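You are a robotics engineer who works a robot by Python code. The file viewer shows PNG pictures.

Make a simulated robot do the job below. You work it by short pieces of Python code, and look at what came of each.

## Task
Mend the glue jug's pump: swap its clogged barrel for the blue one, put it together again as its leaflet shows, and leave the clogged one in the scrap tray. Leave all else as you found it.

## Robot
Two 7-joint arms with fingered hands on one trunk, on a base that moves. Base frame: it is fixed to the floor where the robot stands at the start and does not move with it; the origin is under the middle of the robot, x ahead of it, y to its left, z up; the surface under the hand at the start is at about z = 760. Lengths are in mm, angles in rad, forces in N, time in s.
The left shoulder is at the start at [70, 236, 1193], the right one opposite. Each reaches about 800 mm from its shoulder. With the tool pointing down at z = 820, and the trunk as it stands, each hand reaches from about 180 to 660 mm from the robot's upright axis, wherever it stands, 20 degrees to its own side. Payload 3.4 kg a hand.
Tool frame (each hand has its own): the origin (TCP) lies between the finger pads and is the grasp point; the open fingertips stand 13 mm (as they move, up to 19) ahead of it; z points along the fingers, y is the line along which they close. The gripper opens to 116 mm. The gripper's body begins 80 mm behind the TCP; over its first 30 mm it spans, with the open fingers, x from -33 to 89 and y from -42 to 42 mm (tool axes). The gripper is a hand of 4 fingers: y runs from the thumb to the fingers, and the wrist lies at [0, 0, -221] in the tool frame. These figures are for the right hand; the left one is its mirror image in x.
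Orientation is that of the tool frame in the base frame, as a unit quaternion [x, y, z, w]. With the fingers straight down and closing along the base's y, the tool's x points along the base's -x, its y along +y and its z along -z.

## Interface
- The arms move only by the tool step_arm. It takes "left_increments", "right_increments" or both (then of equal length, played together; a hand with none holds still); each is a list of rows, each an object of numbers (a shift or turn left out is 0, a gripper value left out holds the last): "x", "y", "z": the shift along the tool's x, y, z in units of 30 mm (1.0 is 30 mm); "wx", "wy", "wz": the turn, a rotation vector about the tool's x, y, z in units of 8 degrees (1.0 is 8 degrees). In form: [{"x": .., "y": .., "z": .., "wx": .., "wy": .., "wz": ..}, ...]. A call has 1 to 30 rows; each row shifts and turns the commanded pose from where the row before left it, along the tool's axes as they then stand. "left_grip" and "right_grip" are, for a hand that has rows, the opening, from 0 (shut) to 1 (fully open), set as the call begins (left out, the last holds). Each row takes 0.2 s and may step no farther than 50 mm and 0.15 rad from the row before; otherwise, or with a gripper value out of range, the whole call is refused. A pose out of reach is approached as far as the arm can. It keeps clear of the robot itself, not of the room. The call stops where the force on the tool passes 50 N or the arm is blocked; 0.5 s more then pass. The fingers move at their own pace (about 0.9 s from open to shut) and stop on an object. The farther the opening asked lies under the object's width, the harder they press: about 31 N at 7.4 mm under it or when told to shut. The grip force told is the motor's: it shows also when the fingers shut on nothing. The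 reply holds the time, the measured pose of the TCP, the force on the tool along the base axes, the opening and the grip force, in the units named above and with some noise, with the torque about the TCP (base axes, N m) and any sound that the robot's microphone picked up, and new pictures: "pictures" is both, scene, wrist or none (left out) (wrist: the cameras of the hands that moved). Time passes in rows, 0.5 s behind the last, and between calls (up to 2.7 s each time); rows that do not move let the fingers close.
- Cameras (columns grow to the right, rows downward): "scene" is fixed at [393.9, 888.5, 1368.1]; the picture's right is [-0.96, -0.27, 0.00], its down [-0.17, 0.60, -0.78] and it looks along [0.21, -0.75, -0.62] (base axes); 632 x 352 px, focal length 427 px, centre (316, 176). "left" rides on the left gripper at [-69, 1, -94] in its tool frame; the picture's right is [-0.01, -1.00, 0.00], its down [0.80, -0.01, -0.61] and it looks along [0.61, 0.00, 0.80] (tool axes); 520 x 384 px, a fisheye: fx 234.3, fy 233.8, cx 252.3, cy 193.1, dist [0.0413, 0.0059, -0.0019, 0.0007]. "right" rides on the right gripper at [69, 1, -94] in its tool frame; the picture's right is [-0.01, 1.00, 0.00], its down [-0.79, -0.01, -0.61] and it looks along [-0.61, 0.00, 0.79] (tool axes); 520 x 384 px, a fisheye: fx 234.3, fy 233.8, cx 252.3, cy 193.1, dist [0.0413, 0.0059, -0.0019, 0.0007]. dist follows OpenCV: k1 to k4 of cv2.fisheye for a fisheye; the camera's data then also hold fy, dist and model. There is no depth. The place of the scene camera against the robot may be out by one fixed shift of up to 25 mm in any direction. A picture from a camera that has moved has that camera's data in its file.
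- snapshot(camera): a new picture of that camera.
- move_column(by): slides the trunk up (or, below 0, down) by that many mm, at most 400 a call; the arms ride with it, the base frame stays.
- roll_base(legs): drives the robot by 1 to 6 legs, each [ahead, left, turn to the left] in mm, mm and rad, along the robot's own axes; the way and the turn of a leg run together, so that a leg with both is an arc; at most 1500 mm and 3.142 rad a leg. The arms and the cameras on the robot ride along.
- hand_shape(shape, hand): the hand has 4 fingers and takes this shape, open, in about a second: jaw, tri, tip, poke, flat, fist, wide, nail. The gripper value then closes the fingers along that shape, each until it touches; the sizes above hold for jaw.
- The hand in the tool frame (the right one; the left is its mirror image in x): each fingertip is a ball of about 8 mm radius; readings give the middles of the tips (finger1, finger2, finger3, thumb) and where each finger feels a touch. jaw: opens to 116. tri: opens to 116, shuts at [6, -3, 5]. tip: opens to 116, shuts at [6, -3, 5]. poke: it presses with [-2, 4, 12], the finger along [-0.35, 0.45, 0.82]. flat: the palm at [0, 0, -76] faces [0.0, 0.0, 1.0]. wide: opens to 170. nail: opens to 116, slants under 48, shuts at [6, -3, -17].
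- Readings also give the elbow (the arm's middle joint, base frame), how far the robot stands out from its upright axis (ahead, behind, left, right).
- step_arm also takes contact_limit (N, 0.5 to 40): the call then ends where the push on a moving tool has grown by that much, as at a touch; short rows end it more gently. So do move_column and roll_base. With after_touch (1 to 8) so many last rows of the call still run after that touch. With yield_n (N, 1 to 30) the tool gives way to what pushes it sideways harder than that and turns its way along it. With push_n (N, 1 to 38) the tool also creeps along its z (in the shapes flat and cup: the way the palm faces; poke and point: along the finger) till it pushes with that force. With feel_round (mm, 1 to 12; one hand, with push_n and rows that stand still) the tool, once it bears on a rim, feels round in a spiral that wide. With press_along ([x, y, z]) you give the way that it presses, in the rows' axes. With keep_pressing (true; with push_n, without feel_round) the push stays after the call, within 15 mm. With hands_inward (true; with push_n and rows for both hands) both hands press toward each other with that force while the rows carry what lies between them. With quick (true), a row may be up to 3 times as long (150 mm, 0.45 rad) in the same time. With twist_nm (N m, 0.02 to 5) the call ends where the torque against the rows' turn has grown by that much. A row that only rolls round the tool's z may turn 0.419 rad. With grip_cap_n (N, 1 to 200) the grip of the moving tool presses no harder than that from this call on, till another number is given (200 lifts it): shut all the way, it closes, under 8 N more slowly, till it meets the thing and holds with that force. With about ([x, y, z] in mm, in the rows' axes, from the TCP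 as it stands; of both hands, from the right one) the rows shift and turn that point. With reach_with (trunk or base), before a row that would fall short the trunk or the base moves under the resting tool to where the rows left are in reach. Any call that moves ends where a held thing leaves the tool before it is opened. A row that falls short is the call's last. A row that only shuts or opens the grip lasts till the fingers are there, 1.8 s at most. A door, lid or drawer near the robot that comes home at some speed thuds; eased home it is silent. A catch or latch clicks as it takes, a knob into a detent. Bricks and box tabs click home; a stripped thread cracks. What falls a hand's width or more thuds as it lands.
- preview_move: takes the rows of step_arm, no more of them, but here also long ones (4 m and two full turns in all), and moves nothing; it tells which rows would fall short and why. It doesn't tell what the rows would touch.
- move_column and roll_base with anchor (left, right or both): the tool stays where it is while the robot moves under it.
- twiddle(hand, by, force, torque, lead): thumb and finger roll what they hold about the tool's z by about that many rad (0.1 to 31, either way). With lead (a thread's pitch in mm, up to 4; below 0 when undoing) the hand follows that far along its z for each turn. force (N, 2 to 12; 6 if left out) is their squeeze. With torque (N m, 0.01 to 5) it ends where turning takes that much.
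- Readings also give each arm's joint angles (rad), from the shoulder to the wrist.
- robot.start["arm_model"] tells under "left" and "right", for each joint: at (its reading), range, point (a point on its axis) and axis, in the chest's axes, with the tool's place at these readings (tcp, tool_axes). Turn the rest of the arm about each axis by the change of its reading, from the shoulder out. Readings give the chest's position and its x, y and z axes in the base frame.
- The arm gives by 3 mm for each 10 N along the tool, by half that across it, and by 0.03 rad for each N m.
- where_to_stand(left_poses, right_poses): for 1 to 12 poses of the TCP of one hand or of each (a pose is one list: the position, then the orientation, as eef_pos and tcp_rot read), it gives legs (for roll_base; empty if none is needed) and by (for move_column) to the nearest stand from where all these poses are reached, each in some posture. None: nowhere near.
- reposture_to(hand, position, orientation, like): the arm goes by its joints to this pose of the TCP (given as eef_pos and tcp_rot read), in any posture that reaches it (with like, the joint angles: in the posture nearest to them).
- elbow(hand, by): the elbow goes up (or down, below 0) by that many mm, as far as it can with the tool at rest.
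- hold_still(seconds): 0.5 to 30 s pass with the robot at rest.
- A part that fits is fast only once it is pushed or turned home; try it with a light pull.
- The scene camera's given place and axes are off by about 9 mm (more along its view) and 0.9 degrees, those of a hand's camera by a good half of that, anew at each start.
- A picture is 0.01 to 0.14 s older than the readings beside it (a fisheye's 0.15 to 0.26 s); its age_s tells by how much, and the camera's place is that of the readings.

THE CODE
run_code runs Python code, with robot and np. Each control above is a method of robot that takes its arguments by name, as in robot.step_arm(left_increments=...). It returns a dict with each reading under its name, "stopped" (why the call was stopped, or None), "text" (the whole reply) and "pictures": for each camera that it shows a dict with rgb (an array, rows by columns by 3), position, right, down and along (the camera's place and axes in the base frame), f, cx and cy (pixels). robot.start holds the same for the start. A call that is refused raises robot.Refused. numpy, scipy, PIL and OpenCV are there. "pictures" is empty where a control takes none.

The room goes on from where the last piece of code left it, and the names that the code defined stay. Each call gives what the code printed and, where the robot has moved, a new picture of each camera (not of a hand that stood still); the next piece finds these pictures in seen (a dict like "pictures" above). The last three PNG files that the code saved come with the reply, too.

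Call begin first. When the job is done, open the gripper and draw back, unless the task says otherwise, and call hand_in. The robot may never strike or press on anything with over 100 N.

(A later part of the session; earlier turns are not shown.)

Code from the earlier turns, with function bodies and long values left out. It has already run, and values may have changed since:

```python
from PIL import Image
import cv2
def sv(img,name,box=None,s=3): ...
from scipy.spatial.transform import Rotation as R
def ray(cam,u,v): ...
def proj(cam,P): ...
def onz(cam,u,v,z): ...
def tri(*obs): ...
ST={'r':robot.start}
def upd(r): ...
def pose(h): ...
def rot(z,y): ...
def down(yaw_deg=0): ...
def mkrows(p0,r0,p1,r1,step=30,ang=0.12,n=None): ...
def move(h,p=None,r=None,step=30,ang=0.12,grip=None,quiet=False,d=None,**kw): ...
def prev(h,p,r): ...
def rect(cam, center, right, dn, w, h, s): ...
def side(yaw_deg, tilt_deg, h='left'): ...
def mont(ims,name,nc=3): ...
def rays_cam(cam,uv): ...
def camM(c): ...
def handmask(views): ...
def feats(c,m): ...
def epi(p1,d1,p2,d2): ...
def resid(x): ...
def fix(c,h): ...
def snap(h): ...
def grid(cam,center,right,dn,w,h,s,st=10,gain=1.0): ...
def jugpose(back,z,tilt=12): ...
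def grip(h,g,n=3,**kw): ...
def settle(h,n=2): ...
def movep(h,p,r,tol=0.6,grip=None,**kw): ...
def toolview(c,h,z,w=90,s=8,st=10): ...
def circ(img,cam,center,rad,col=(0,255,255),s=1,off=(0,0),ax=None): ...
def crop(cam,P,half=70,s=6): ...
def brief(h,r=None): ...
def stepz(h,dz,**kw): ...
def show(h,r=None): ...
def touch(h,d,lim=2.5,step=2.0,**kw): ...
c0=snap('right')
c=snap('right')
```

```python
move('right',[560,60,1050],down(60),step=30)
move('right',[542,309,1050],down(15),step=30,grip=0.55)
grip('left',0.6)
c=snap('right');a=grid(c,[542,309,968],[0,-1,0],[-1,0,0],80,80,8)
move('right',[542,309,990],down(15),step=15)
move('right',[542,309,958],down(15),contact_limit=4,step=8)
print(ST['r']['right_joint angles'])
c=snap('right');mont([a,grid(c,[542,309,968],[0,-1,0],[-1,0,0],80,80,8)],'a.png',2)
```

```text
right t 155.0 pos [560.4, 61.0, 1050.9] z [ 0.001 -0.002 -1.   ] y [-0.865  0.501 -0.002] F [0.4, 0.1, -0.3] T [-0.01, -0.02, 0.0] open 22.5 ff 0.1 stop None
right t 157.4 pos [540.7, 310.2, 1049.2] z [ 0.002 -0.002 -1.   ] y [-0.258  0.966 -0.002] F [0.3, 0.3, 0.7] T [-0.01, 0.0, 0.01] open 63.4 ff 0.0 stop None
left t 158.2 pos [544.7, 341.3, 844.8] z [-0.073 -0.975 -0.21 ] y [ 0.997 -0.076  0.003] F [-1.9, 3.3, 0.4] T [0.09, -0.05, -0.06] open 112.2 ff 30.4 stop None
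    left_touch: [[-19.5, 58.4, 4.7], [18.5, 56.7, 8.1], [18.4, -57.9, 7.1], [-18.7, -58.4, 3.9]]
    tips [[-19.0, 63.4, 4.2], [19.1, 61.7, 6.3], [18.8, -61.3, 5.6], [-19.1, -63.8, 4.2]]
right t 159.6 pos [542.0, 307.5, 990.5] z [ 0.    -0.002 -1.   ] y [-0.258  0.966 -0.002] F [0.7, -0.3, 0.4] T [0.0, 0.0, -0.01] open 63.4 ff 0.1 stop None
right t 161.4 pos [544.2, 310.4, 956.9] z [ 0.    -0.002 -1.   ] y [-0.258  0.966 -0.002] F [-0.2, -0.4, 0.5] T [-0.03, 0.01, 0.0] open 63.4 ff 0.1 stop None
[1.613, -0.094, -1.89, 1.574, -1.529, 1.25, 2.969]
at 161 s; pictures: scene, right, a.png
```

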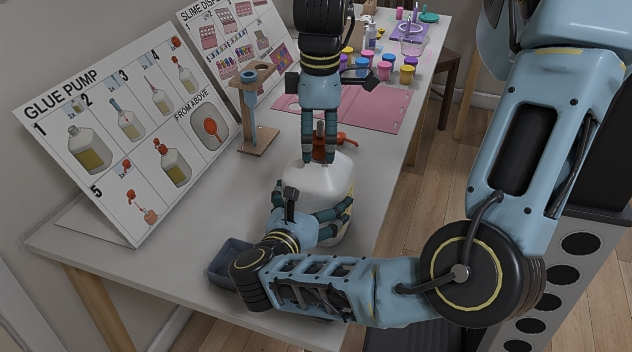

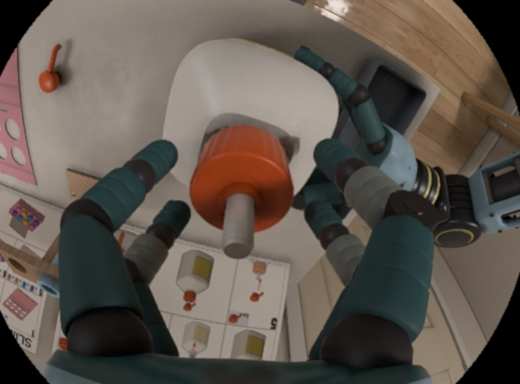

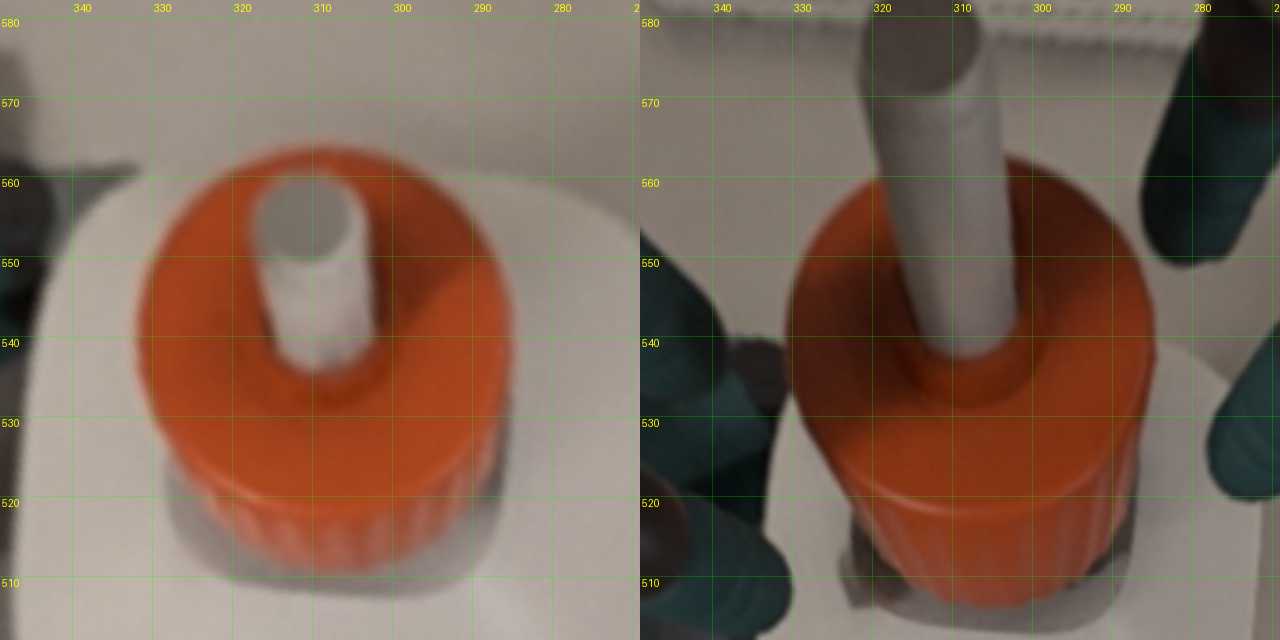

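```python
CMD={h:list(pose(h)) for h in ('left','right')}
CMD['right']=[np.array([543.3,309.9,957.5]),down(15)]
def play(h,rows,blend=0.3,**kw):
    # play rows, keep an estimate of the commanded pose
    res=upd(robot.step_arm(**{h+'_increments':rows},**kw))
    p,r=CMD[h];p=p.copy()
    for q in rows:
        p=p+r.apply([30*q.get(k,0) for k in 'xyz']);r=r*R.from_rotvec(np.radians([8*q.get(k,0) for k in ('wx','wy','wz')]))
    pm,rm=pose(h)
    if res['stopped'] or 'short by' in res['text'] or 'push_n' in kw or 'yield_n' in kw or (blend>0 and np.linalg.norm(p-pm)>6): CMD[h]=[pm,rm]
    else:
        moved=any(any(abs(v)>1e-9 for v in q.values()) for q in rows)
        b=blend if moved else 0
        CMD[h]=[p+b*(pm-p),r*R.from_rotvec(b*(r.inv()*rm).as_rotvec())]
    return res
def move(h,p=None,r=None,step=30,ang=0.12,grip=None,quiet=False,d=None,blend=0.3,still=0,**kw):
    p0,r0=CMD[h]
    if d is not None: p=p0+np.array(d,float)
    if p is None:p=p0
    if r is None:r=r0
    rows=mkrows(p0,r0,p,r,step,ang)+[{}]*still
    if grip is not None:kw[h+'_grip']=grip
    while rows:
        res=play(h,rows[:30],blend=blend,**kw);rows=rows[30:]
        if res['stopped']:break
    if not quiet or res['stopped']: show(h)
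    return res
def movep(h,p,r,tol=0.7,tries=4,**kw):
    p=np.array(p,float)
    res=move(h,p,r,quiet=True,**kw)
    for i in range(tries):
        if res['stopped']:return res
        p0,r0=pose(h)
        if np.linalg.norm(p0-p)<tol and (r0.inv()*r).magnitude()<0.008:break
        res=move(h,p+0.3*(p-p0),r,quiet=True,**kw)
    show(h);return res
def touch(h,d,lim=2.5,step=2.0,**kw):
    return move(h,d=d,step=step,contact_limit=lim,blend=0,**kw)
def stepz(h,dz,**kw):
    r=play(h,[{'z':dz/30},{},{}],blend=0,**kw);brief(h);return r
movep('right',[541.3,308.5,957.5],down(15))
r=grip('right',0.15,n=6,grip_cap_n=10)
r=grip('right',0.0,n=4,grip_cap_n=200)
print(r['left_mean force'],r['right_mean force'])
```

```text
right t 163.8 pos [540.9, 309.5, 957.4] z [-0.004  0.003 -1.   ] y [-0.258  0.966  0.004] F [0.6, 0.5, 0.0] T [-0.05, 0.0, 0.02] open 63.4 ff 0.0 stop None
right t 165.7 pos [540.8, 308.0, 957.2] z [-0.003  0.006 -1.   ] y [-0.258  0.966  0.006] F [0.5, -0.7, -0.5] T [0.01, 0.01, 0.0] open 31.2 ff 10.3 stop None
    right_touch: [[15.6, 17.1, 4.1], [-16.2, 17.9, 3.9], [-14.7, -18.6, 3.5], [14.7, -17.8, 4.0]]
    tips [[18.6, 21.4, 4.3], [-19.2, 22.4, 3.6], [-19.0, -23.1, 4.2], [19.1, -21.6, 4.5]]
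right t 166.7 pos [540.6, 308.0, 956.8] z [-0.003  0.006 -1.   ] y [-0.258  0.966  0.006] F [0.4, -1.6, -0.4] T [0.05, -0.06, -0.04] open 30.1 ff 30.9 stop None
    right_touch: [[16.1, 16.3, 4.0], [-15.8, 17.7, 3.8], [-15.6, -19.1, 4.1], [16.2, -17.5, 3.5]]
    tips [[19.0, 19.8, 3.6], [-18.8, 22.2, 4.0], [-19.6, -21.1, 4.0], [19.1, -20.4, 2.7]]
[-2.22, 3.28, 0.0] [-0.19, -1.92, -0.03]
at 167 s; pictures: scene, right
```

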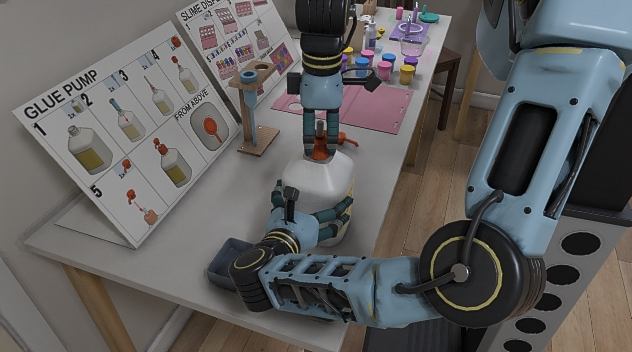

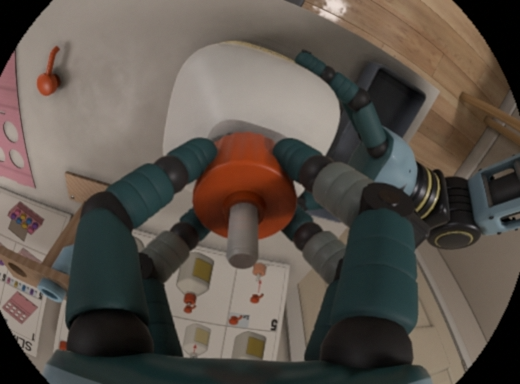

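```python
def yaw(h='right'):
    y=pose(h)[1].apply([0,1,0]);return (np.degrees(np.arctan2(-y[0],y[1]))+30)%360-30
def turn(deg,dz=0,n=None,**kw):
    n=n or max(1,int(np.ceil(abs(deg)/7.5)))
    r=play('right',[{'wz':-deg/8/n,'z':-dz/30/n}]*n+[{},{}],blend=0,**kw)
    print('yaw %.0f'%yaw(),end=' ');brief('right');print('        L',r['left_mean force'] if 'left_mean force' in r else r['left_wrist_force'],r['left_ft_torque'],'q7',r['right_joint angles'][6]);return r
ims=[]
for i in range(8):
    r=turn(5,0.05)
    if abs(r['right_ft_torque'][2])>1.5:break
c=snap('scene');sv(c['rgb'],'a.png',(250,90,390,260),6)
```

```text
yaw 20 168.3 [541.0, 308.1, 957.1] F [0.57, -0.18, 0.01] T [0.02, -0.12, -0.02] op 26.2 31.6 
        L [-2.02, 2.62, -0.08] [0.12, -0.08, -0.01] q7 2.889
yaw 25 169.0 [541.5, 309.2, 957.1] F [0.96, 1.2, -1.7] T [-0.1, -0.12, -0.22] op 23.9 30.4 
        L [-2.03, 2.33, 0.2] [0.11, -0.06, -0.02] q7 2.81
yaw 30 170.0 [540.4, 307.9, 958.5] F [-0.56, 2.71, -0.06] T [0.0, -0.12, -0.12] op 19.8 31.2 
        L [-2.04, 0.95, 0.06] [0.09, -0.08, 0.09] q7 2.717
yaw 35 170.7 [540.0, 307.6, 959.0] F [-1.63, 1.88, -0.43] T [0.07, -0.01, -0.3] op 17.6 30.5 
        L [-1.31, 0.67, 0.33] [0.08, -0.04, 0.18] q7 2.639
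yaw 40 171.8 [537.0, 308.1, 963.1] F [-6.41, 1.23, 5.27] T [-0.11, 0.19, 0.11] op 12.6 30.8 
        L [1.85, 0.45, -0.16] [0.1, -0.04, 0.09] q7 2.531
yaw 44 172.5 [536.9, 307.6, 963.2] F [-8.45, 2.24, 9.01] T [-0.08, 0.28, -0.41] op 12.3 31.2 
        L [1.62, -0.27, 0.35] [0.09, -0.05, 0.34] q7 2.461
yaw 50 173.5 [536.0, 308.5, 962.2] F [-8.6, -0.22, 7.32] T [-0.18, 0.18, -0.32] op 12.1 31.0 
        L [1.62, 0.26, -0.2] [0.13, 0.04, 0.28] q7 2.363
yaw 55 174.2 [535.9, 308.0, 962.2] F [-8.94, -0.98, 6.95] T [-0.09, 0.15, -0.25] op 12.0 30.6 
        L [1.61, 0.38, 0.02] [0.11, 0.01, 0.28] q7 2.274
at 174 s; pictures: scene, right, a.png
```

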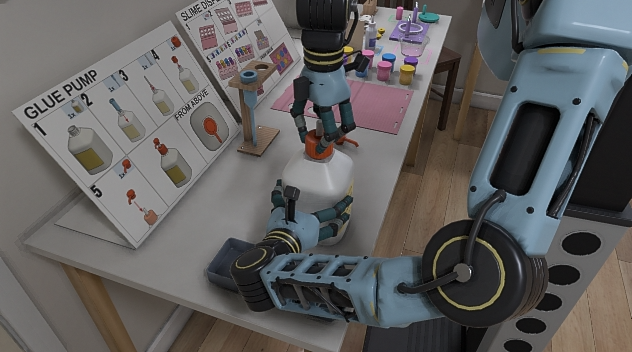

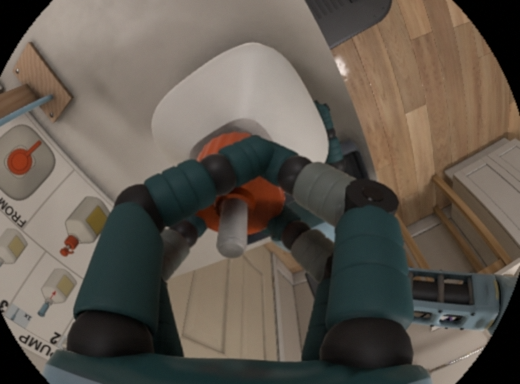

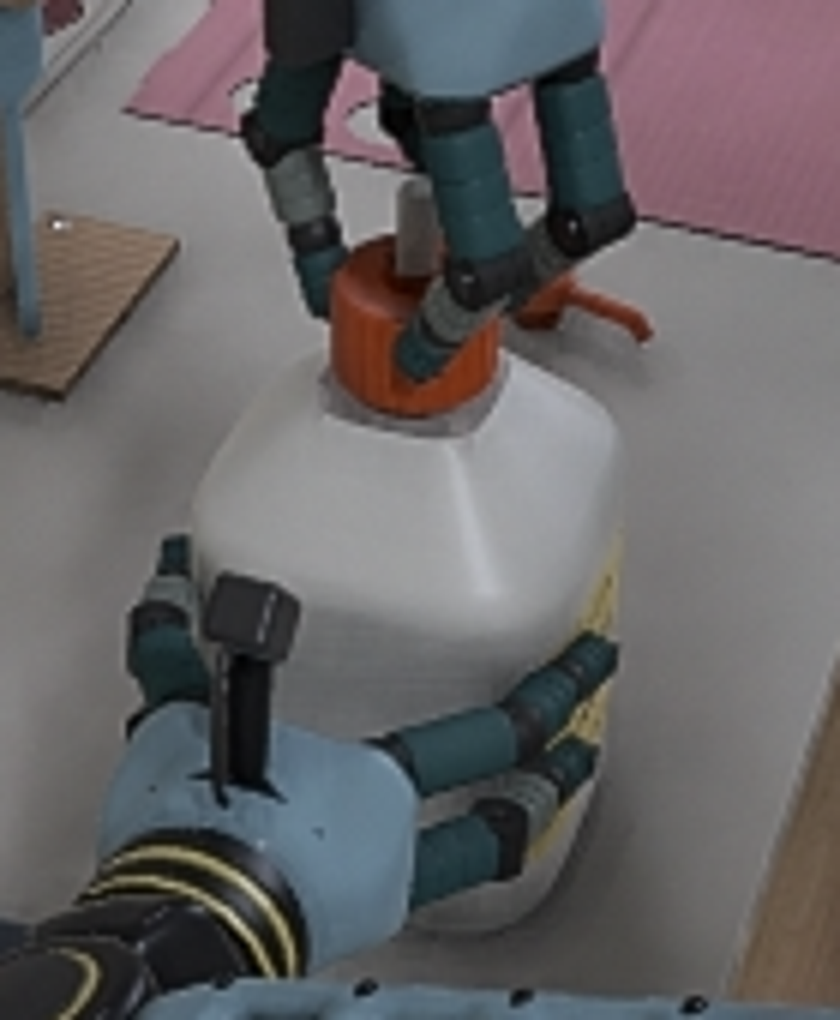

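```python
r=ST['r'];print(r['right_fingertips'],r.get('right_touch'))
grip('right',0.3,n=3);grip('right',0.55,n=3)
c=snap('right');a=grid(c,[542,309,968],[0,-1,0],[-1,0,0],80,80,8)
Image.fromarray(a).save('a.png')
```

```text
[[19.1, 9.5, 1.0], [-19.7, 14.5, 4.4], [-19.1, -25.3, 7.0], [22.6, 5.0, -4.4]] [[17.0, 8.7, 6.5], [-15.6, 15.1, 8.9], [-18.8, -24.0, 7.1], [18.9, 3.5, -1.5]]
right t 177.5 pos [536.6, 306.5, 962.3] z [-0.018 -0.014 -1.   ] y [-0.818  0.575  0.007] F [2.3, 0.8, 0.3] T [-0.04, -0.08, -0.02] open 32.9 ff 6.1 stop None
    right_touch: [[15.5, 11.1, 1.8], [-15.7, 16.6, 3.0], [-14.8, -24.4, 4.0], [16.6, -17.7, 2.9]]
    tips [[18.6, 14.6, 2.1], [-19.2, 19.8, 2.2], [-18.4, -29.4, 3.4], [19.6, -21.7, 3.6]]
right t 179.7 pos [537.3, 306.9, 960.8] z [-0.006 -0.001 -1.   ] y [-0.821  0.571  0.005] F [-0.2, -0.2, 0.3] T [0.0, -0.01, 0.01] open 63.0 ff 0.2 stop None
    tips [[18.9, 38.7, 4.6], [-18.9, 39.3, 4.1], [-18.7, -40.2, 3.9], [19.3, -40.0, 3.5]]
at 180 s; pictures: scene, right, a.png
```

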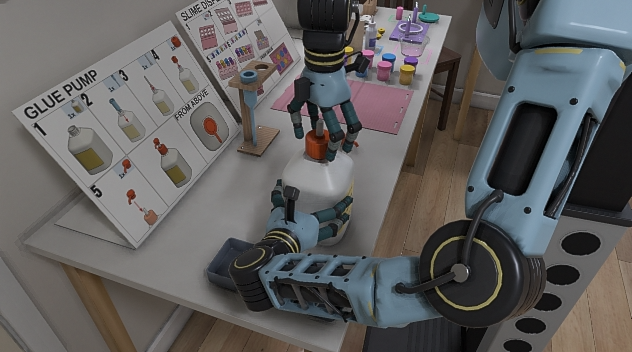

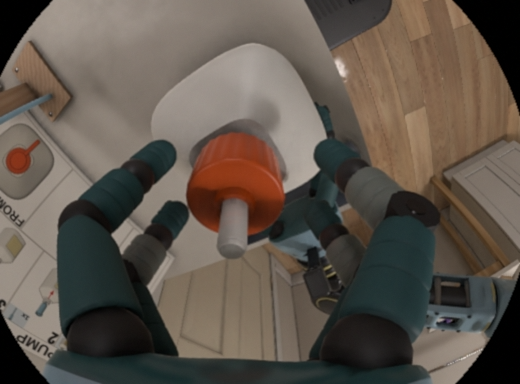

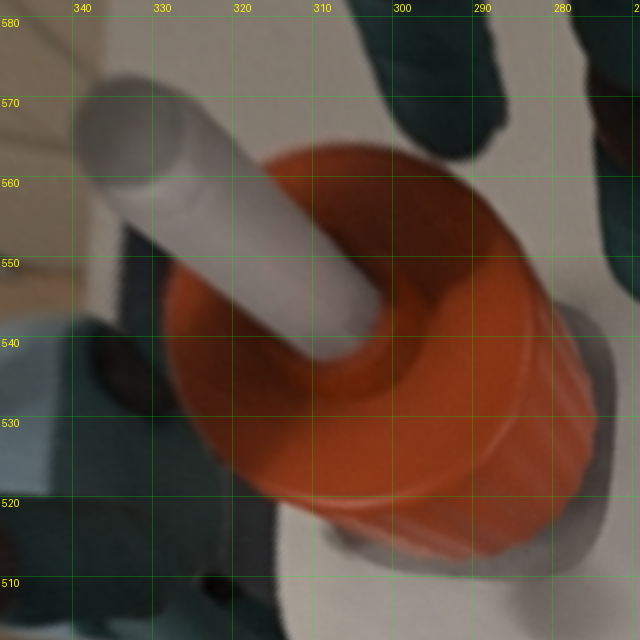

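```python
CMD['right']=list(pose('right'))
movep('right',[541.3,307,956],down(20))
c=snap('right');a=grid(c,[542,309,967],[0,-1,0],[-1,0,0],80,80,8)
grip('right',0.3,n=3)
grip('right',0.2,n=3)
print(ST['r']['right_mean force'])
c=snap('right');mont([a,grid(c,[542,309,967],[0,-1,0],[-1,0,0],80,80,8)],'a.png',2)
```

```text
right t 183.0 pos [541.6, 307.1, 955.0] z [ 0.    -0.002 -1.   ] y [-0.341  0.94  -0.002] F [0.6, -0.3, 0.4] T [0.0, 0.0, 0.03] open 63.0 ff 0.0 stop None
right t 184.9 pos [542.0, 307.4, 955.9] z [-0.001  0.004 -1.   ] y [-0.341  0.94   0.004] F [0.8, 0.0, 0.6] T [0.0, -0.05, 0.02] open 36.4 ff 4.7 stop None
    right_touch: [-, [-13.8, 17.7, 4.1], [-15.9, -18.8, 3.7], [13.5, -18.6, 3.9]]
    tips [[19.0, 25.2, 4.3], [-19.2, 23.6, 3.8], [-19.1, -24.5, 3.3], [19.8, -24.7, 4.2]]
right t 186.1 pos [541.6, 307.1, 955.3] z [ 0.001  0.006 -1.   ] y [-0.344  0.939  0.006] F [0.3, -2.1, -0.1] T [0.07, -0.03, 0.18] open 33.9 ff 31.0 stop None
    right_touch: [[15.4, 18.4, 3.1], [-16.0, 16.5, 3.6], [-14.7, -19.1, 3.4], [16.3, -17.8, 1.6]]
    tips [[19.5, 19.7, 2.6], [-19.2, 20.6, 3.1], [-19.1, -23.1, 2.6], [18.4, -20.6, 2.1]]
[0.77, -1.04, -0.01]
at 186 s; pictures: scene, right, a.png
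```

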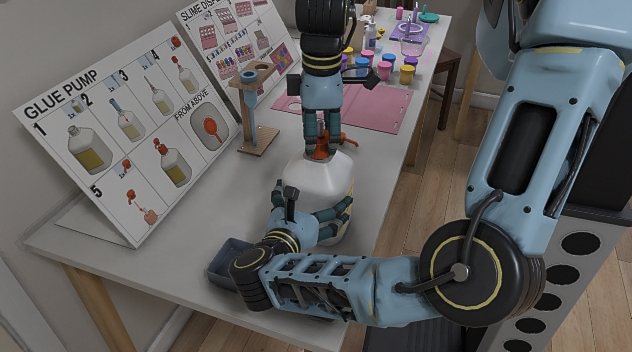

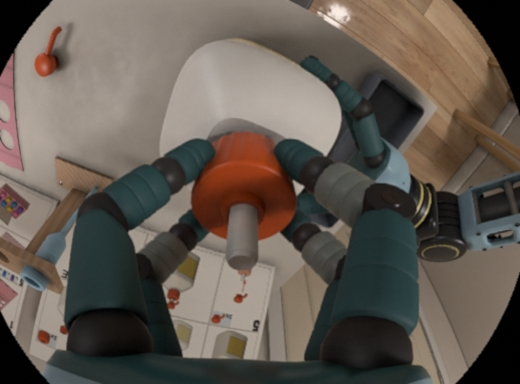

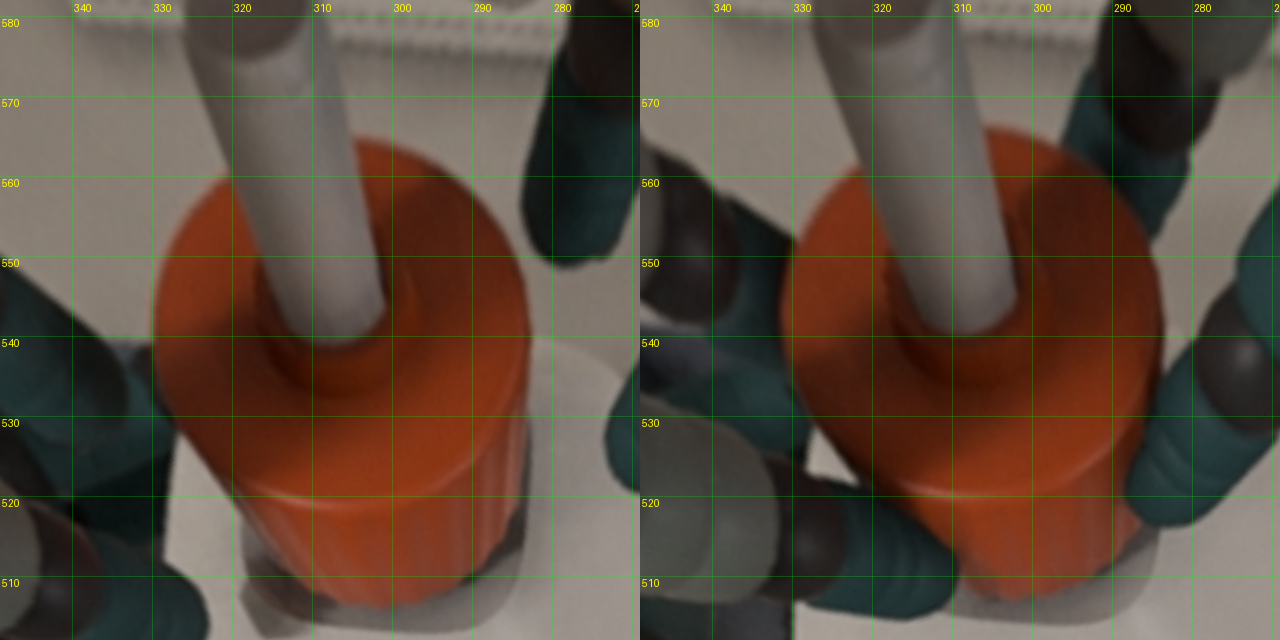

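```python
def unwrap(c,ctr,z0=934,z1=972,rad=23.7,a0=140,a1=320,s=6):
    A,Z=np.meshgrid(np.radians(np.arange(a0,a1,1/s)),np.arange(z1,z0,-1/3))
    P=np.stack([ctr[0]+rad*np.cos(A),ctr[1]+rad*np.sin(A),Z],-1)
    uv=proj(c,P.reshape(-1,3)).reshape(A.shape+(2,)).astype(np.float32)
    g=cv2.remap(c['rgb'],uv[...,0],uv[...,1],cv2.INTER_CUBIC).astype(float).sum(2)/3
    g=g-cv2.GaussianBlur(g,(0,0),20)
    return np.repeat(np.clip(128+g*12,0,255).astype(np.uint8)[...,None],3,2)
ims=[unwrap(snap('right'),pose('right')[0])]
for i in range(8):
    r=turn(4,0.04);print('        ',r['right_fingertips'])
    ims.append(unwrap(snap('right'),pose('right')[0]))
    if abs(r['right_ft_torque'][2])>1.5 or r['right_opening']<24:break
mont(ims,'a.png',1)
```

```text
yaw 24 187.4 [541.8, 307.3, 955.4] F [-0.61, -1.28, -0.08] T [0.06, -0.01, -0.11] op 33.6 31.0 
        L [-1.24, 0.93, -0.01] [0.14, -0.07, -0.03] q7 2.82
         [[19.5, 21.4, 2.8], [-19.2, 20.6, 3.1], [-19.2, -22.3, 2.9], [20.1, -20.6, 1.4]]
yaw 28 188.2 [541.9, 307.1, 955.5] F [-1.5, -0.47, -3.18] T [0.07, -0.01, -0.12] op 33.6 31.0 
        L [-1.83, 0.29, 0.01] [0.15, -0.1, 0.05] q7 2.752
         [[19.5, 21.4, 2.8], [-19.2, 20.6, 3.1], [-19.2, -22.3, 2.9], [20.1, -20.6, 1.4]]
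yaw 32 188.9 [541.8, 307.1, 955.5] F [-2.65, -0.12, -1.39] T [0.01, -0.04, -0.02] op 33.6 31.1 
        L [-1.14, 0.31, 0.19] [0.11, -0.09, 0.09] q7 2.676
         [[19.5, 21.4, 2.8], [-19.2, 20.6, 3.1], [-19.2, -22.3, 2.9], [20.1, -20.6, 1.4]]
yaw 36 189.6 [541.8, 307.0, 955.6] F [-1.86, 0.37, -2.74] T [0.05, -0.02, -0.06] op 33.4 31.1 
        L [-0.96, 0.56, -0.01] [0.13, -0.08, 0.04] q7 2.609
         [[19.5, 21.4, 2.8], [-19.2, 20.6, 3.1], [-19.2, -22.3, 2.9], [20.1, -20.6, 1.4]]
yaw 40 190.8 [541.7, 306.9, 955.6] F [0.73, 1.11, -2.57] T [0.1, 0.03, -0.04] op 33.4 30.9 
        L [-1.8, 0.24, -0.19] [0.09, -0.11, 0.07] q7 2.543
         [[19.5, 21.4, 2.8], [-19.2, 20.6, 3.1], [-19.2, -22.3, 2.9], [20.1, -20.6, 1.4]]
yaw 44 192.1 [541.7, 306.9, 955.7] F [-1.18, 0.44, -2.58] T [0.06, 0.05, -0.03] op 33.5 30.5 
        L [-1.31, 0.17, -0.18] [0.13, -0.12, 0.05] q7 2.473
         [[19.5, 21.4, 2.8], [-19.2, 20.6, 3.1], [-19.2, -22.3, 2.9], [20.1, -20.6, 1.4]]
yaw 48 193.3 [541.7, 306.8, 955.8] F [-2.42, 0.13, -2.89] T [0.0, 0.09, -0.05] op 33.5 31.3 
        L [-1.05, 0.37, -0.14] [0.12, -0.06, 0.04] q7 2.4
         [[19.5, 21.4, 2.8], [-19.2, 20.6, 3.1], [-19.2, -22.3, 2.9], [19.2, -20.7, 3.3]]
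yaw 52 194.6 [541.7, 306.7, 955.8] F [-2.22, 0.28, -2.82] T [0.0, 0.05, -0.04] op 33.3 31.4 
        L [-1.06, 0.17, 0.03] [0.1, -0.08, 0.03] q7 2.334
         [[19.5, 21.4, 2.8], [-19.2, 20.6, 3.1], [-19.2, -22.3, 2.9], [19.2, -20.7, 3.3]]
at 195 s; pictures: scene, right, a.png
```

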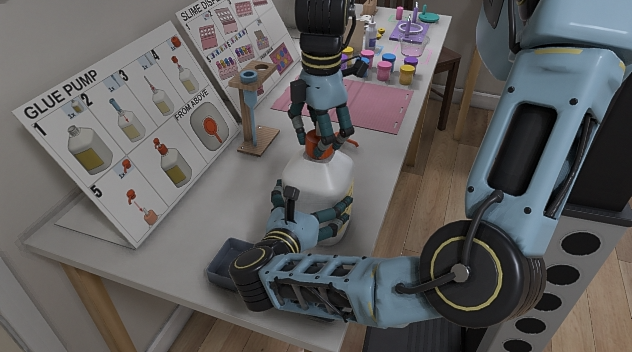

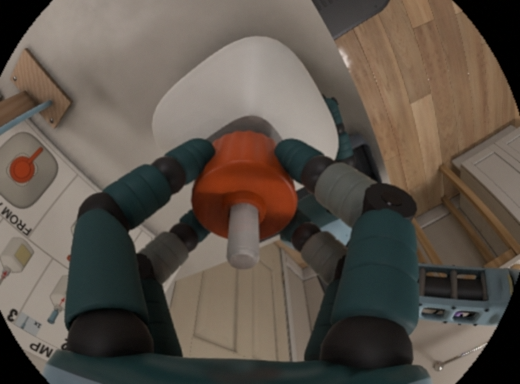

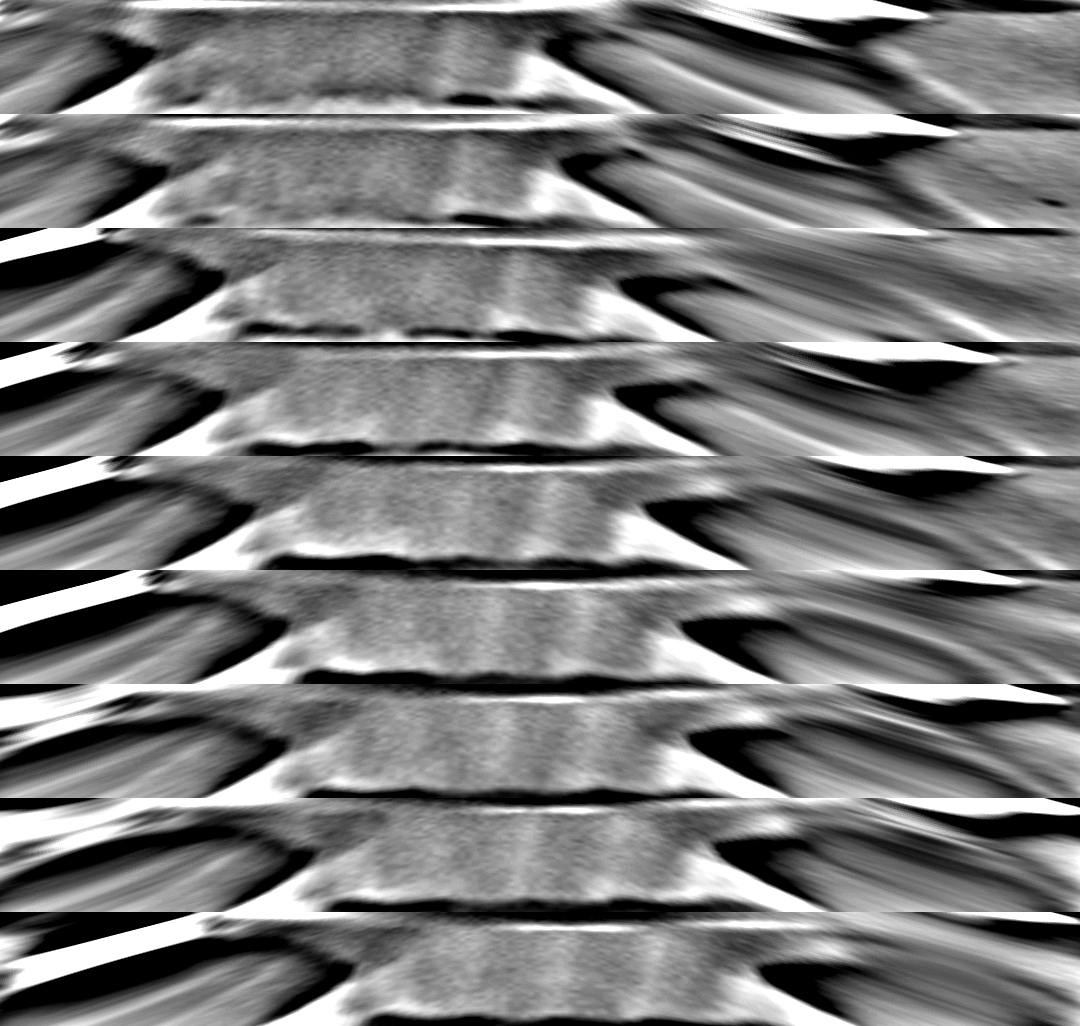

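```python
TOT=32
for i in range(9):
    fz=ST['r']['right_mean force'][2]
    dz=np.clip(0.33+(fz+2.5)*0.15,-0.5,1.0)
    r=turn(30,dz);TOT+=30
    if abs(r['right_ft_torque'][2])>0.6 or r['right_opening']<26 or r['stopped'] or r['right_joint angles'][6]<-2.3:break
print(TOT)
c=snap('scene');sv(c['rgb'],'a.png',(260,70,380,190),7)
```

```text
yaw 82 196.4 [542.8, 306.6, 955.9] F [-1.15, -1.49, -2.39] T [-0.01, 0.12, -0.04] op 33.7 30.8 
        L [-1.39, 0.8, 0.0] [0.11, -0.1, 0.05] q7 1.805
yaw 112 198.3 [543.1, 306.3, 956.2] F [-1.99, -3.35, -2.42] T [-0.1, 0.12, -0.04] op 33.6 31.0 
        L [-1.11, 1.12, -0.07] [0.1, -0.05, 0.08] q7 1.281
yaw 142 200.1 [542.5, 308.0, 955.6] F [-1.6, -2.62, -2.93] T [-0.11, 0.05, -0.03] op 33.0 31.0 
        L [-0.8, 0.81, 0.24] [0.13, -0.08, 0.07] q7 0.763
yaw 172 202.0 [542.8, 308.0, 955.9] F [-1.46, -2.75, -2.83] T [-0.11, 0.0, -0.03] op 33.0 30.7 
        L [-0.94, 1.15, 0.07] [0.1, -0.07, 0.06] q7 0.239
yaw 202 203.8 [543.4, 305.8, 957.4] F [-2.05, -3.45, -5.91] T [-0.19, -0.02, -0.06] op 33.0 31.0 
        L [-0.49, 1.57, -0.05] [0.1, -0.04, 0.06] q7 -0.293
yaw 232 205.7 [543.4, 305.7, 957.5] F [-2.4, -3.48, -3.2] T [-0.14, -0.12, -0.05] op 33.0 31.3 
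        L [-0.02, 0.92, -0.16] [0.14, -0.06, 0.05] q7 -0.812
yaw 262 207.5 [543.4, 306.0, 957.8] F [0.18, -2.32, -8.16] T [-0.03, -0.06, -0.02] op 32.7 30.8 
        L [-1.18, 1.38, 0.24] [0.08, -0.08, 0.05] q7 -1.33
yaw 292 209.4 [544.9, 306.2, 956.5] F [0.74, -2.93, -7.83] T [0.03, -0.06, -0.02] op 32.7 30.5 
        L [-1.17, 1.45, -0.12] [0.12, -0.09, 0.08] q7 -1.852
yaw 322 211.2 [544.7, 306.5, 956.6] F [-0.91, -3.85, -5.12] T [0.04, -0.02, -0.02] op 33.1 31.0 
        L [-0.41, 1.98, 0.06] [0.12, -0.08, 0.06] q7 -2.381
302
at 211 s; pictures: scene, right, a.png
```

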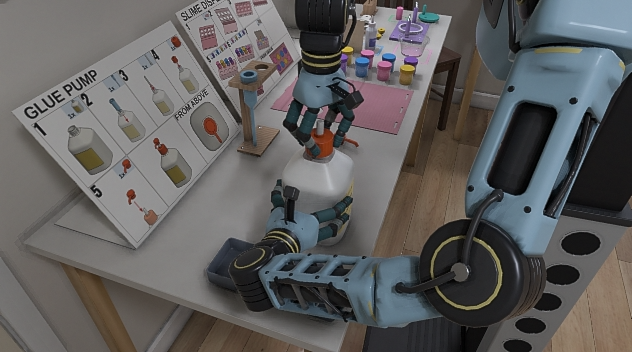

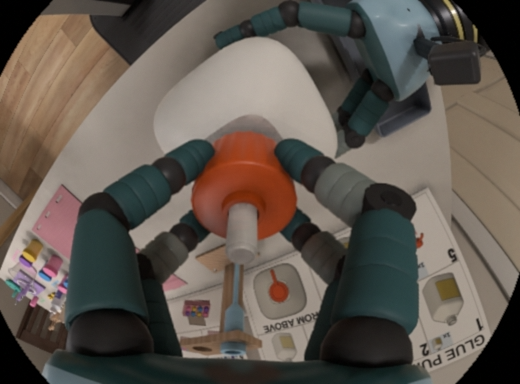

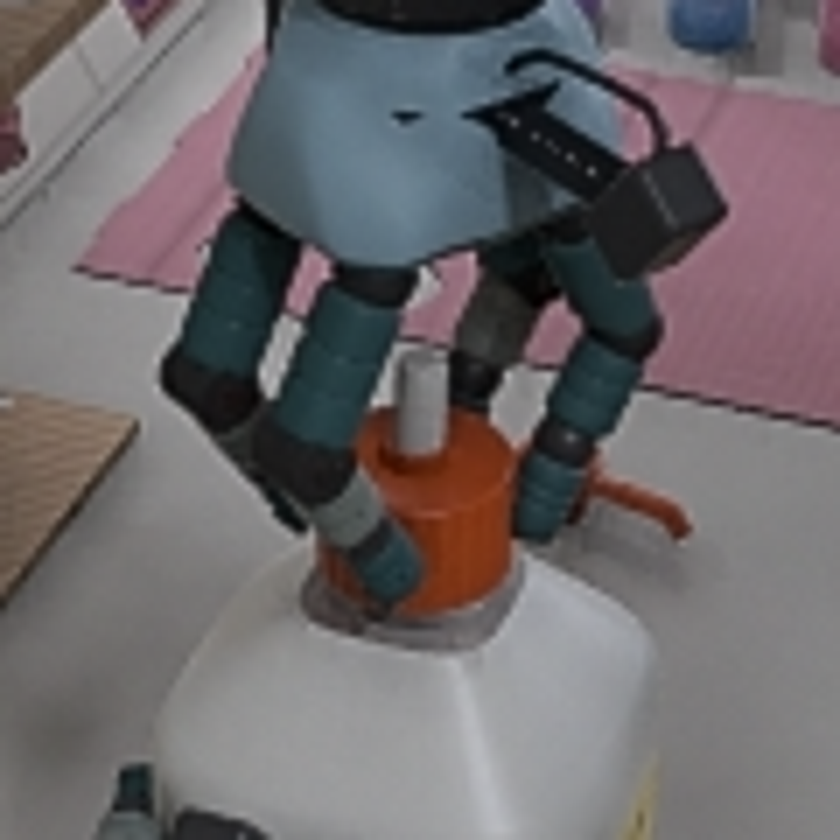

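```python
def rewind(to_yaw,ctr):
    grip('right',0.48,n=3)
    CMD['right']=list(pose('right'))
    d=to_yaw-yaw();n=int(np.ceil(abs(d)/18))
    play('right',[{'wz':-d/8/n}]*n)
    movep('right',ctr,down(to_yaw),tries=2)
    grip('right',0.3,n=2);grip('right',0.2,n=3)
def unscrew(n=10,pull=3):
    global TOT
    z0=pose('right')[0][2]
    for i in range(n):
        fz=ST['r']['right_mean force'][2]
        dz=np.clip(0.25+(fz+pull)*0.2,-0.5,1.2)
        r=turn(30,dz);TOT+=30
        if abs(r['right_ft_torque'][2])>0.6 or r['right_opening']<26 or r['stopped'] or r['right_joint angles'][6]<-2.3 or pose('right')[0][2]>z0+6.5:break
    print('TOT',TOT)
rewind(20,[542.5,306.5,957.5])
unscrew()
c=snap('scene');sv(c['rgb'],'a.png',(260,70,380,190),7)
```

```text
right t 214.6 pos [542.8, 308.4, 957.3] z [ 0.002  0.006 -1.   ] y [0.617 0.787 0.006] F [0.3, 0.7, -0.2] T [-0.01, -0.04, 0.02] open 56.1 ff 0.0 stop None
    tips [[19.8, 36.3, 5.0], [-18.3, 35.9, 5.0], [-19.8, -36.3, 5.1], [19.1, -35.7, 5.0]]
right t 219.8 pos [542.7, 306.8, 958.3] z [-0.004 -0.001 -1.   ] y [-0.343  0.939  0.001] F [0.0, -0.6, 0.1] T [-0.04, -0.01, -0.01] open 56.1 ff 0.1 stop None
right t 221.5 pos [543.2, 304.1, 957.4] z [ 0.002  0.    -1.   ] y [-0.341  0.94  -0.   ] F [-0.1, -0.6, -0.6] T [0.01, 0.01, -0.01] open 34.8 ff 0.0 stop None
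    right_touch: [-, [-15.0, 19.8, 4.6], -, -]
    tips [[19.2, 25.3, 5.3], [-19.3, 26.1, 4.7], [-19.6, -25.8, 4.4], [19.7, -25.1, 4.8]]
right t 223.1 pos [542.5, 305.1, 958.3] z [ 0.004  0.001 -1.   ] y [-0.341  0.94  -0.001] F [-0.4, 0.6, 0.2] T [0.06, -0.07, -0.02] open 29.0 ff 25.9 stop None
    right_touch: [[16.5, 16.9, 3.6], [-15.5, 18.1, 3.9], [-15.5, -17.4, 3.4], [16.0, -16.3, 3.3]]
    tips [[19.5, 21.2, 3.8], [-18.7, 22.7, 3.9], [-18.1, -21.3, 3.7], [20.4, -19.7, 2.4]]
yaw 50 224.9 [543.0, 304.7, 958.7] F [0.44, 0.49, -3.47] T [0.12, -0.03, -0.05] op 29.1 25.8 
        L [-0.32, 1.14, -0.16] [0.12, -0.08, 0.07] q7 2.372
yaw 80 226.7 [543.7, 305.5, 957.5] F [1.61, -2.42, -0.45] T [0.03, -0.03, -0.07] op 29.3 25.1 
        L [-0.79, 2.29, 0.06] [0.07, -0.12, 0.05] q7 1.843
yaw 110 228.6 [544.2, 305.7, 957.9] F [2.35, 0.58, -3.28] T [0.05, -0.04, -0.02] op 29.4 25.0 
        L [-1.15, 1.05, 0.07] [0.12, -0.09, 0.05] q7 1.319
yaw 140 230.4 [544.1, 305.8, 957.3] F [5.42, -0.49, -2.97] T [0.02, -0.03, -0.06] op 29.2 24.5 
        L [-1.73, 1.19, 1.28] [0.1, -0.11, -0.02] q7 0.794
yaw 170 232.3 [544.3, 306.3, 957.4] F [4.9, 2.5, -0.68] T [0.04, -0.03, -0.04] op 29.3 24.7 
        L [-1.21, 0.27, 0.72] [0.08, -0.15, -0.02] q7 0.271
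yaw 200 234.1 [543.6, 307.3, 958.6] F [4.7, 3.11, -3.05] T [0.02, 0.04, -0.05] op 29.2 24.9 
        L [-1.8, 0.14, 0.97] [0.07, -0.15, -0.05] q7 -0.251
yaw 230 236.0 [543.5, 306.9, 959.2] F [3.47, 4.73, -3.77] T [0.01, 0.01, -0.05] op 28.7 24.4 
        L [-1.48, -1.28, 0.92] [0.12, -0.12, -0.06] q7 -0.777
yaw 260 237.8 [542.5, 308.0, 959.3] F [2.1, 3.84, -3.47] T [0.06, 0.01, -0.04] op 29.0 23.9 
        L [-1.46, -0.43, 0.44] [0.11, -0.11, -0.05] q7 -1.299
yaw 290 239.7 [542.2, 306.1, 960.1] F [-0.35, 3.95, -2.13] T [-0.05, 0.02, -0.06] op 29.0 23.6 
        L [-0.27, -0.58, 0.55] [0.13, -0.13, -0.03] q7 -1.829
yaw 320 241.5 [541.7, 305.6, 960.5] F [-0.74, 3.11, -6.95] T [-0.01, -0.02, -0.04] op 28.9 24.0 
        L [-0.99, -0.7, -0.12] [0.11, -0.11, -0.04] q7 -2.351
TOT 602
at 242 s; pictures: scene, right, a.png
```

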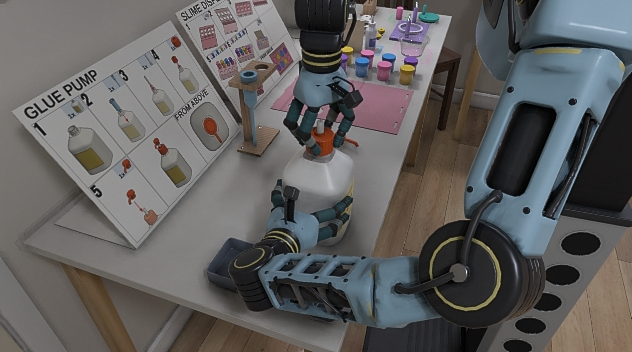

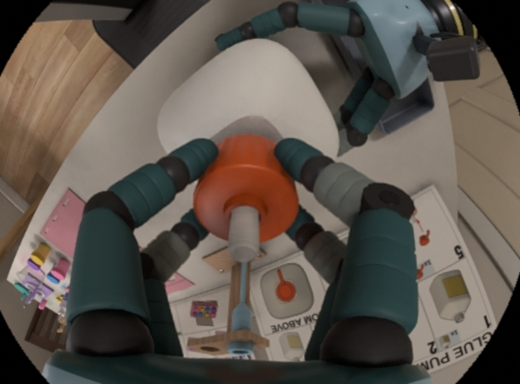

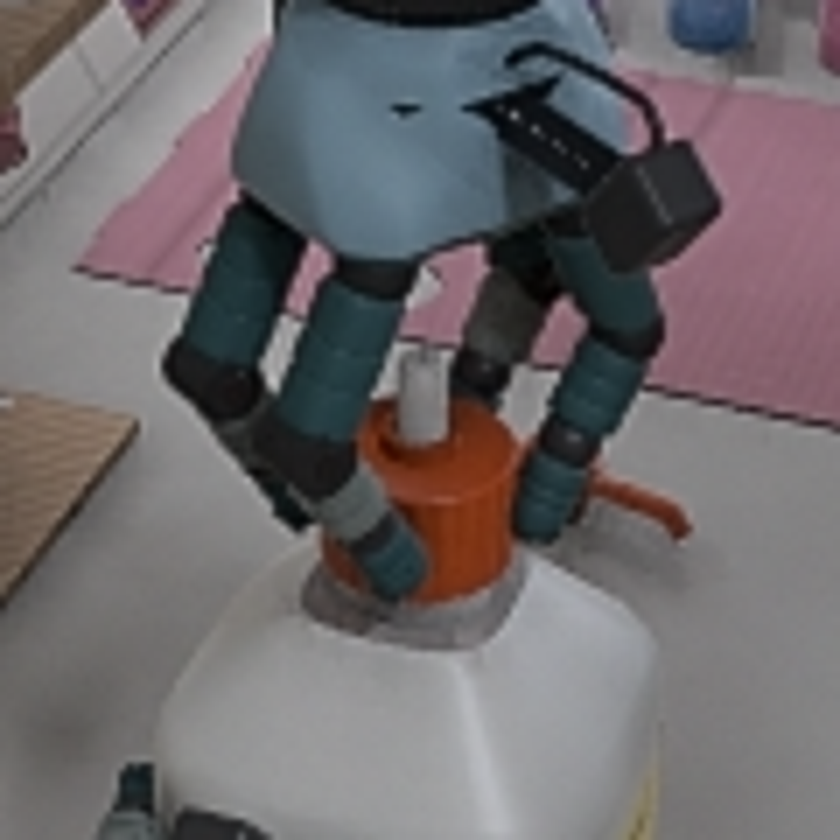

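```python
rewind(20,[542.5,306.3,960])
unscrew()
c=snap('scene');sv(c['rgb'],'a.png',(260,70,380,190),7)
```

```text
right t 244.7 pos [541.7, 305.8, 959.7] z [-0.007 -0.002 -1.   ] y [ 0.64   0.769 -0.006] F [-0.2, 0.2, 0.2] T [0.0, 0.0, -0.04] open 56.6 ff 0.0 stop None
    tips [[19.2, 36.6, 5.0], [-19.2, 36.1, 4.8], [-18.7, -35.8, 5.1], [18.8, -36.8, 3.7]]
right t 249.7 pos [543.1, 305.6, 960.3] z [ 0.004 -0.001 -1.   ] y [-0.341  0.94  -0.003] F [0.7, 0.9, 0.5] T [-0.03, 0.01, -0.03] open 56.1 ff 0.0 stop None
right t 250.9 pos [543.1, 305.6, 960.6] z [ 0.004 -0.001 -1.   ] y [-0.341  0.94  -0.003] F [0.1, -0.4, 0.3] T [0.01, -0.03, -0.03] open 34.8 ff 0.1 stop None
    tips [[18.6, 25.1, 5.6], [-18.6, 24.3, 6.0], [-18.4, -26.1, 4.5], [18.5, -25.9, 5.5]]
right t 252.7 pos [543.7, 307.0, 958.9] z [ 0.006 -0.001 -1.   ] y [-0.341  0.94  -0.003] F [1.0, -0.7, 0.7] T [0.02, 0.0, 0.01] open 29.3 ff 26.2 stop None
    right_touch: [[14.0, 18.3, 4.8], [-14.7, 17.8, 3.5], [-14.9, -18.6, 3.1], [15.7, -16.8, 3.2]]
    tips [[19.5, 21.0, 3.4], [-18.9, 20.4, 4.2], [-19.4, -21.2, 3.7], [20.4, -20.8, 3.7]]
yaw 50 254.2 [543.6, 307.2, 959.3] F [0.1, -3.14, -3.17] T [0.02, -0.04, -0.05] op 29.3 26.1 
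        L [-0.5, 1.23, -0.04] [0.16, -0.12, -0.03] q7 2.363
yaw 80 255.9 [543.2, 306.8, 961.1] F [-0.03, -2.92, -3.27] T [0.02, -0.04, -0.03] op 29.3 25.8 
        L [-0.52, 1.27, 0.09] [0.09, -0.1, -0.02] q7 1.84
yaw 110 257.8 [543.1, 306.7, 961.3] F [-0.78, -2.44, -3.13] T [0.02, 0.04, -0.04] op 29.5 26.5 
        L [-0.14, 1.03, 0.16] [0.1, -0.12, 0.0] q7 1.318
yaw 140 259.6 [543.0, 306.8, 961.6] F [-0.07, -4.07, -2.51] T [-0.03, 0.11, -0.02] op 29.7 26.2 
        L [0.03, 1.58, 0.32] [0.1, -0.14, 0.02] q7 0.794
yaw 170 261.5 [541.3, 305.5, 960.7] F [0.04, -2.81, -3.63] T [-0.03, 0.03, -0.06] op 29.2 25.4 
        L [-0.54, 0.95, 0.2] [0.12, -0.13, -0.02] q7 0.272
yaw 200 263.3 [541.3, 305.9, 961.0] F [0.28, -4.78, -3.15] T [-0.08, -0.04, -0.06] op 29.2 24.5 
        L [-0.3, 2.1, -0.11] [0.07, -0.07, 0.0] q7 -0.255
yaw 230 265.2 [541.4, 305.4, 961.2] F [-0.19, -3.64, -3.58] T [-0.01, 0.02, -0.04] op 29.2 25.2 
        L [-0.49, 1.2, 0.12] [0.1, -0.06, 0.0] q7 -0.768
yaw 260 267.0 [542.1, 306.9, 962.4] F [-0.89, -3.3, -1.32] T [-0.01, 0.01, -0.04] op 29.2 25.4 
        L [0.0, 1.37, 0.03] [0.11, -0.03, 0.02] q7 -1.3
yaw 290 268.9 [542.3, 307.0, 962.7] F [-0.67, -2.84, -3.67] T [0.01, -0.04, -0.07] op 29.4 25.8 
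        L [-0.11, 1.29, 0.28] [0.11, -0.05, 0.04] q7 -1.822
yaw 320 270.7 [542.3, 306.9, 962.4] F [-0.22, -4.27, -2.85] T [-0.01, 0.03, -0.03] op 29.4 25.7 
        L [-0.09, 1.84, 0.21] [0.05, -0.01, 0.0] q7 -2.349
TOT 902
at 271 s; pictures: scene, a.png
```

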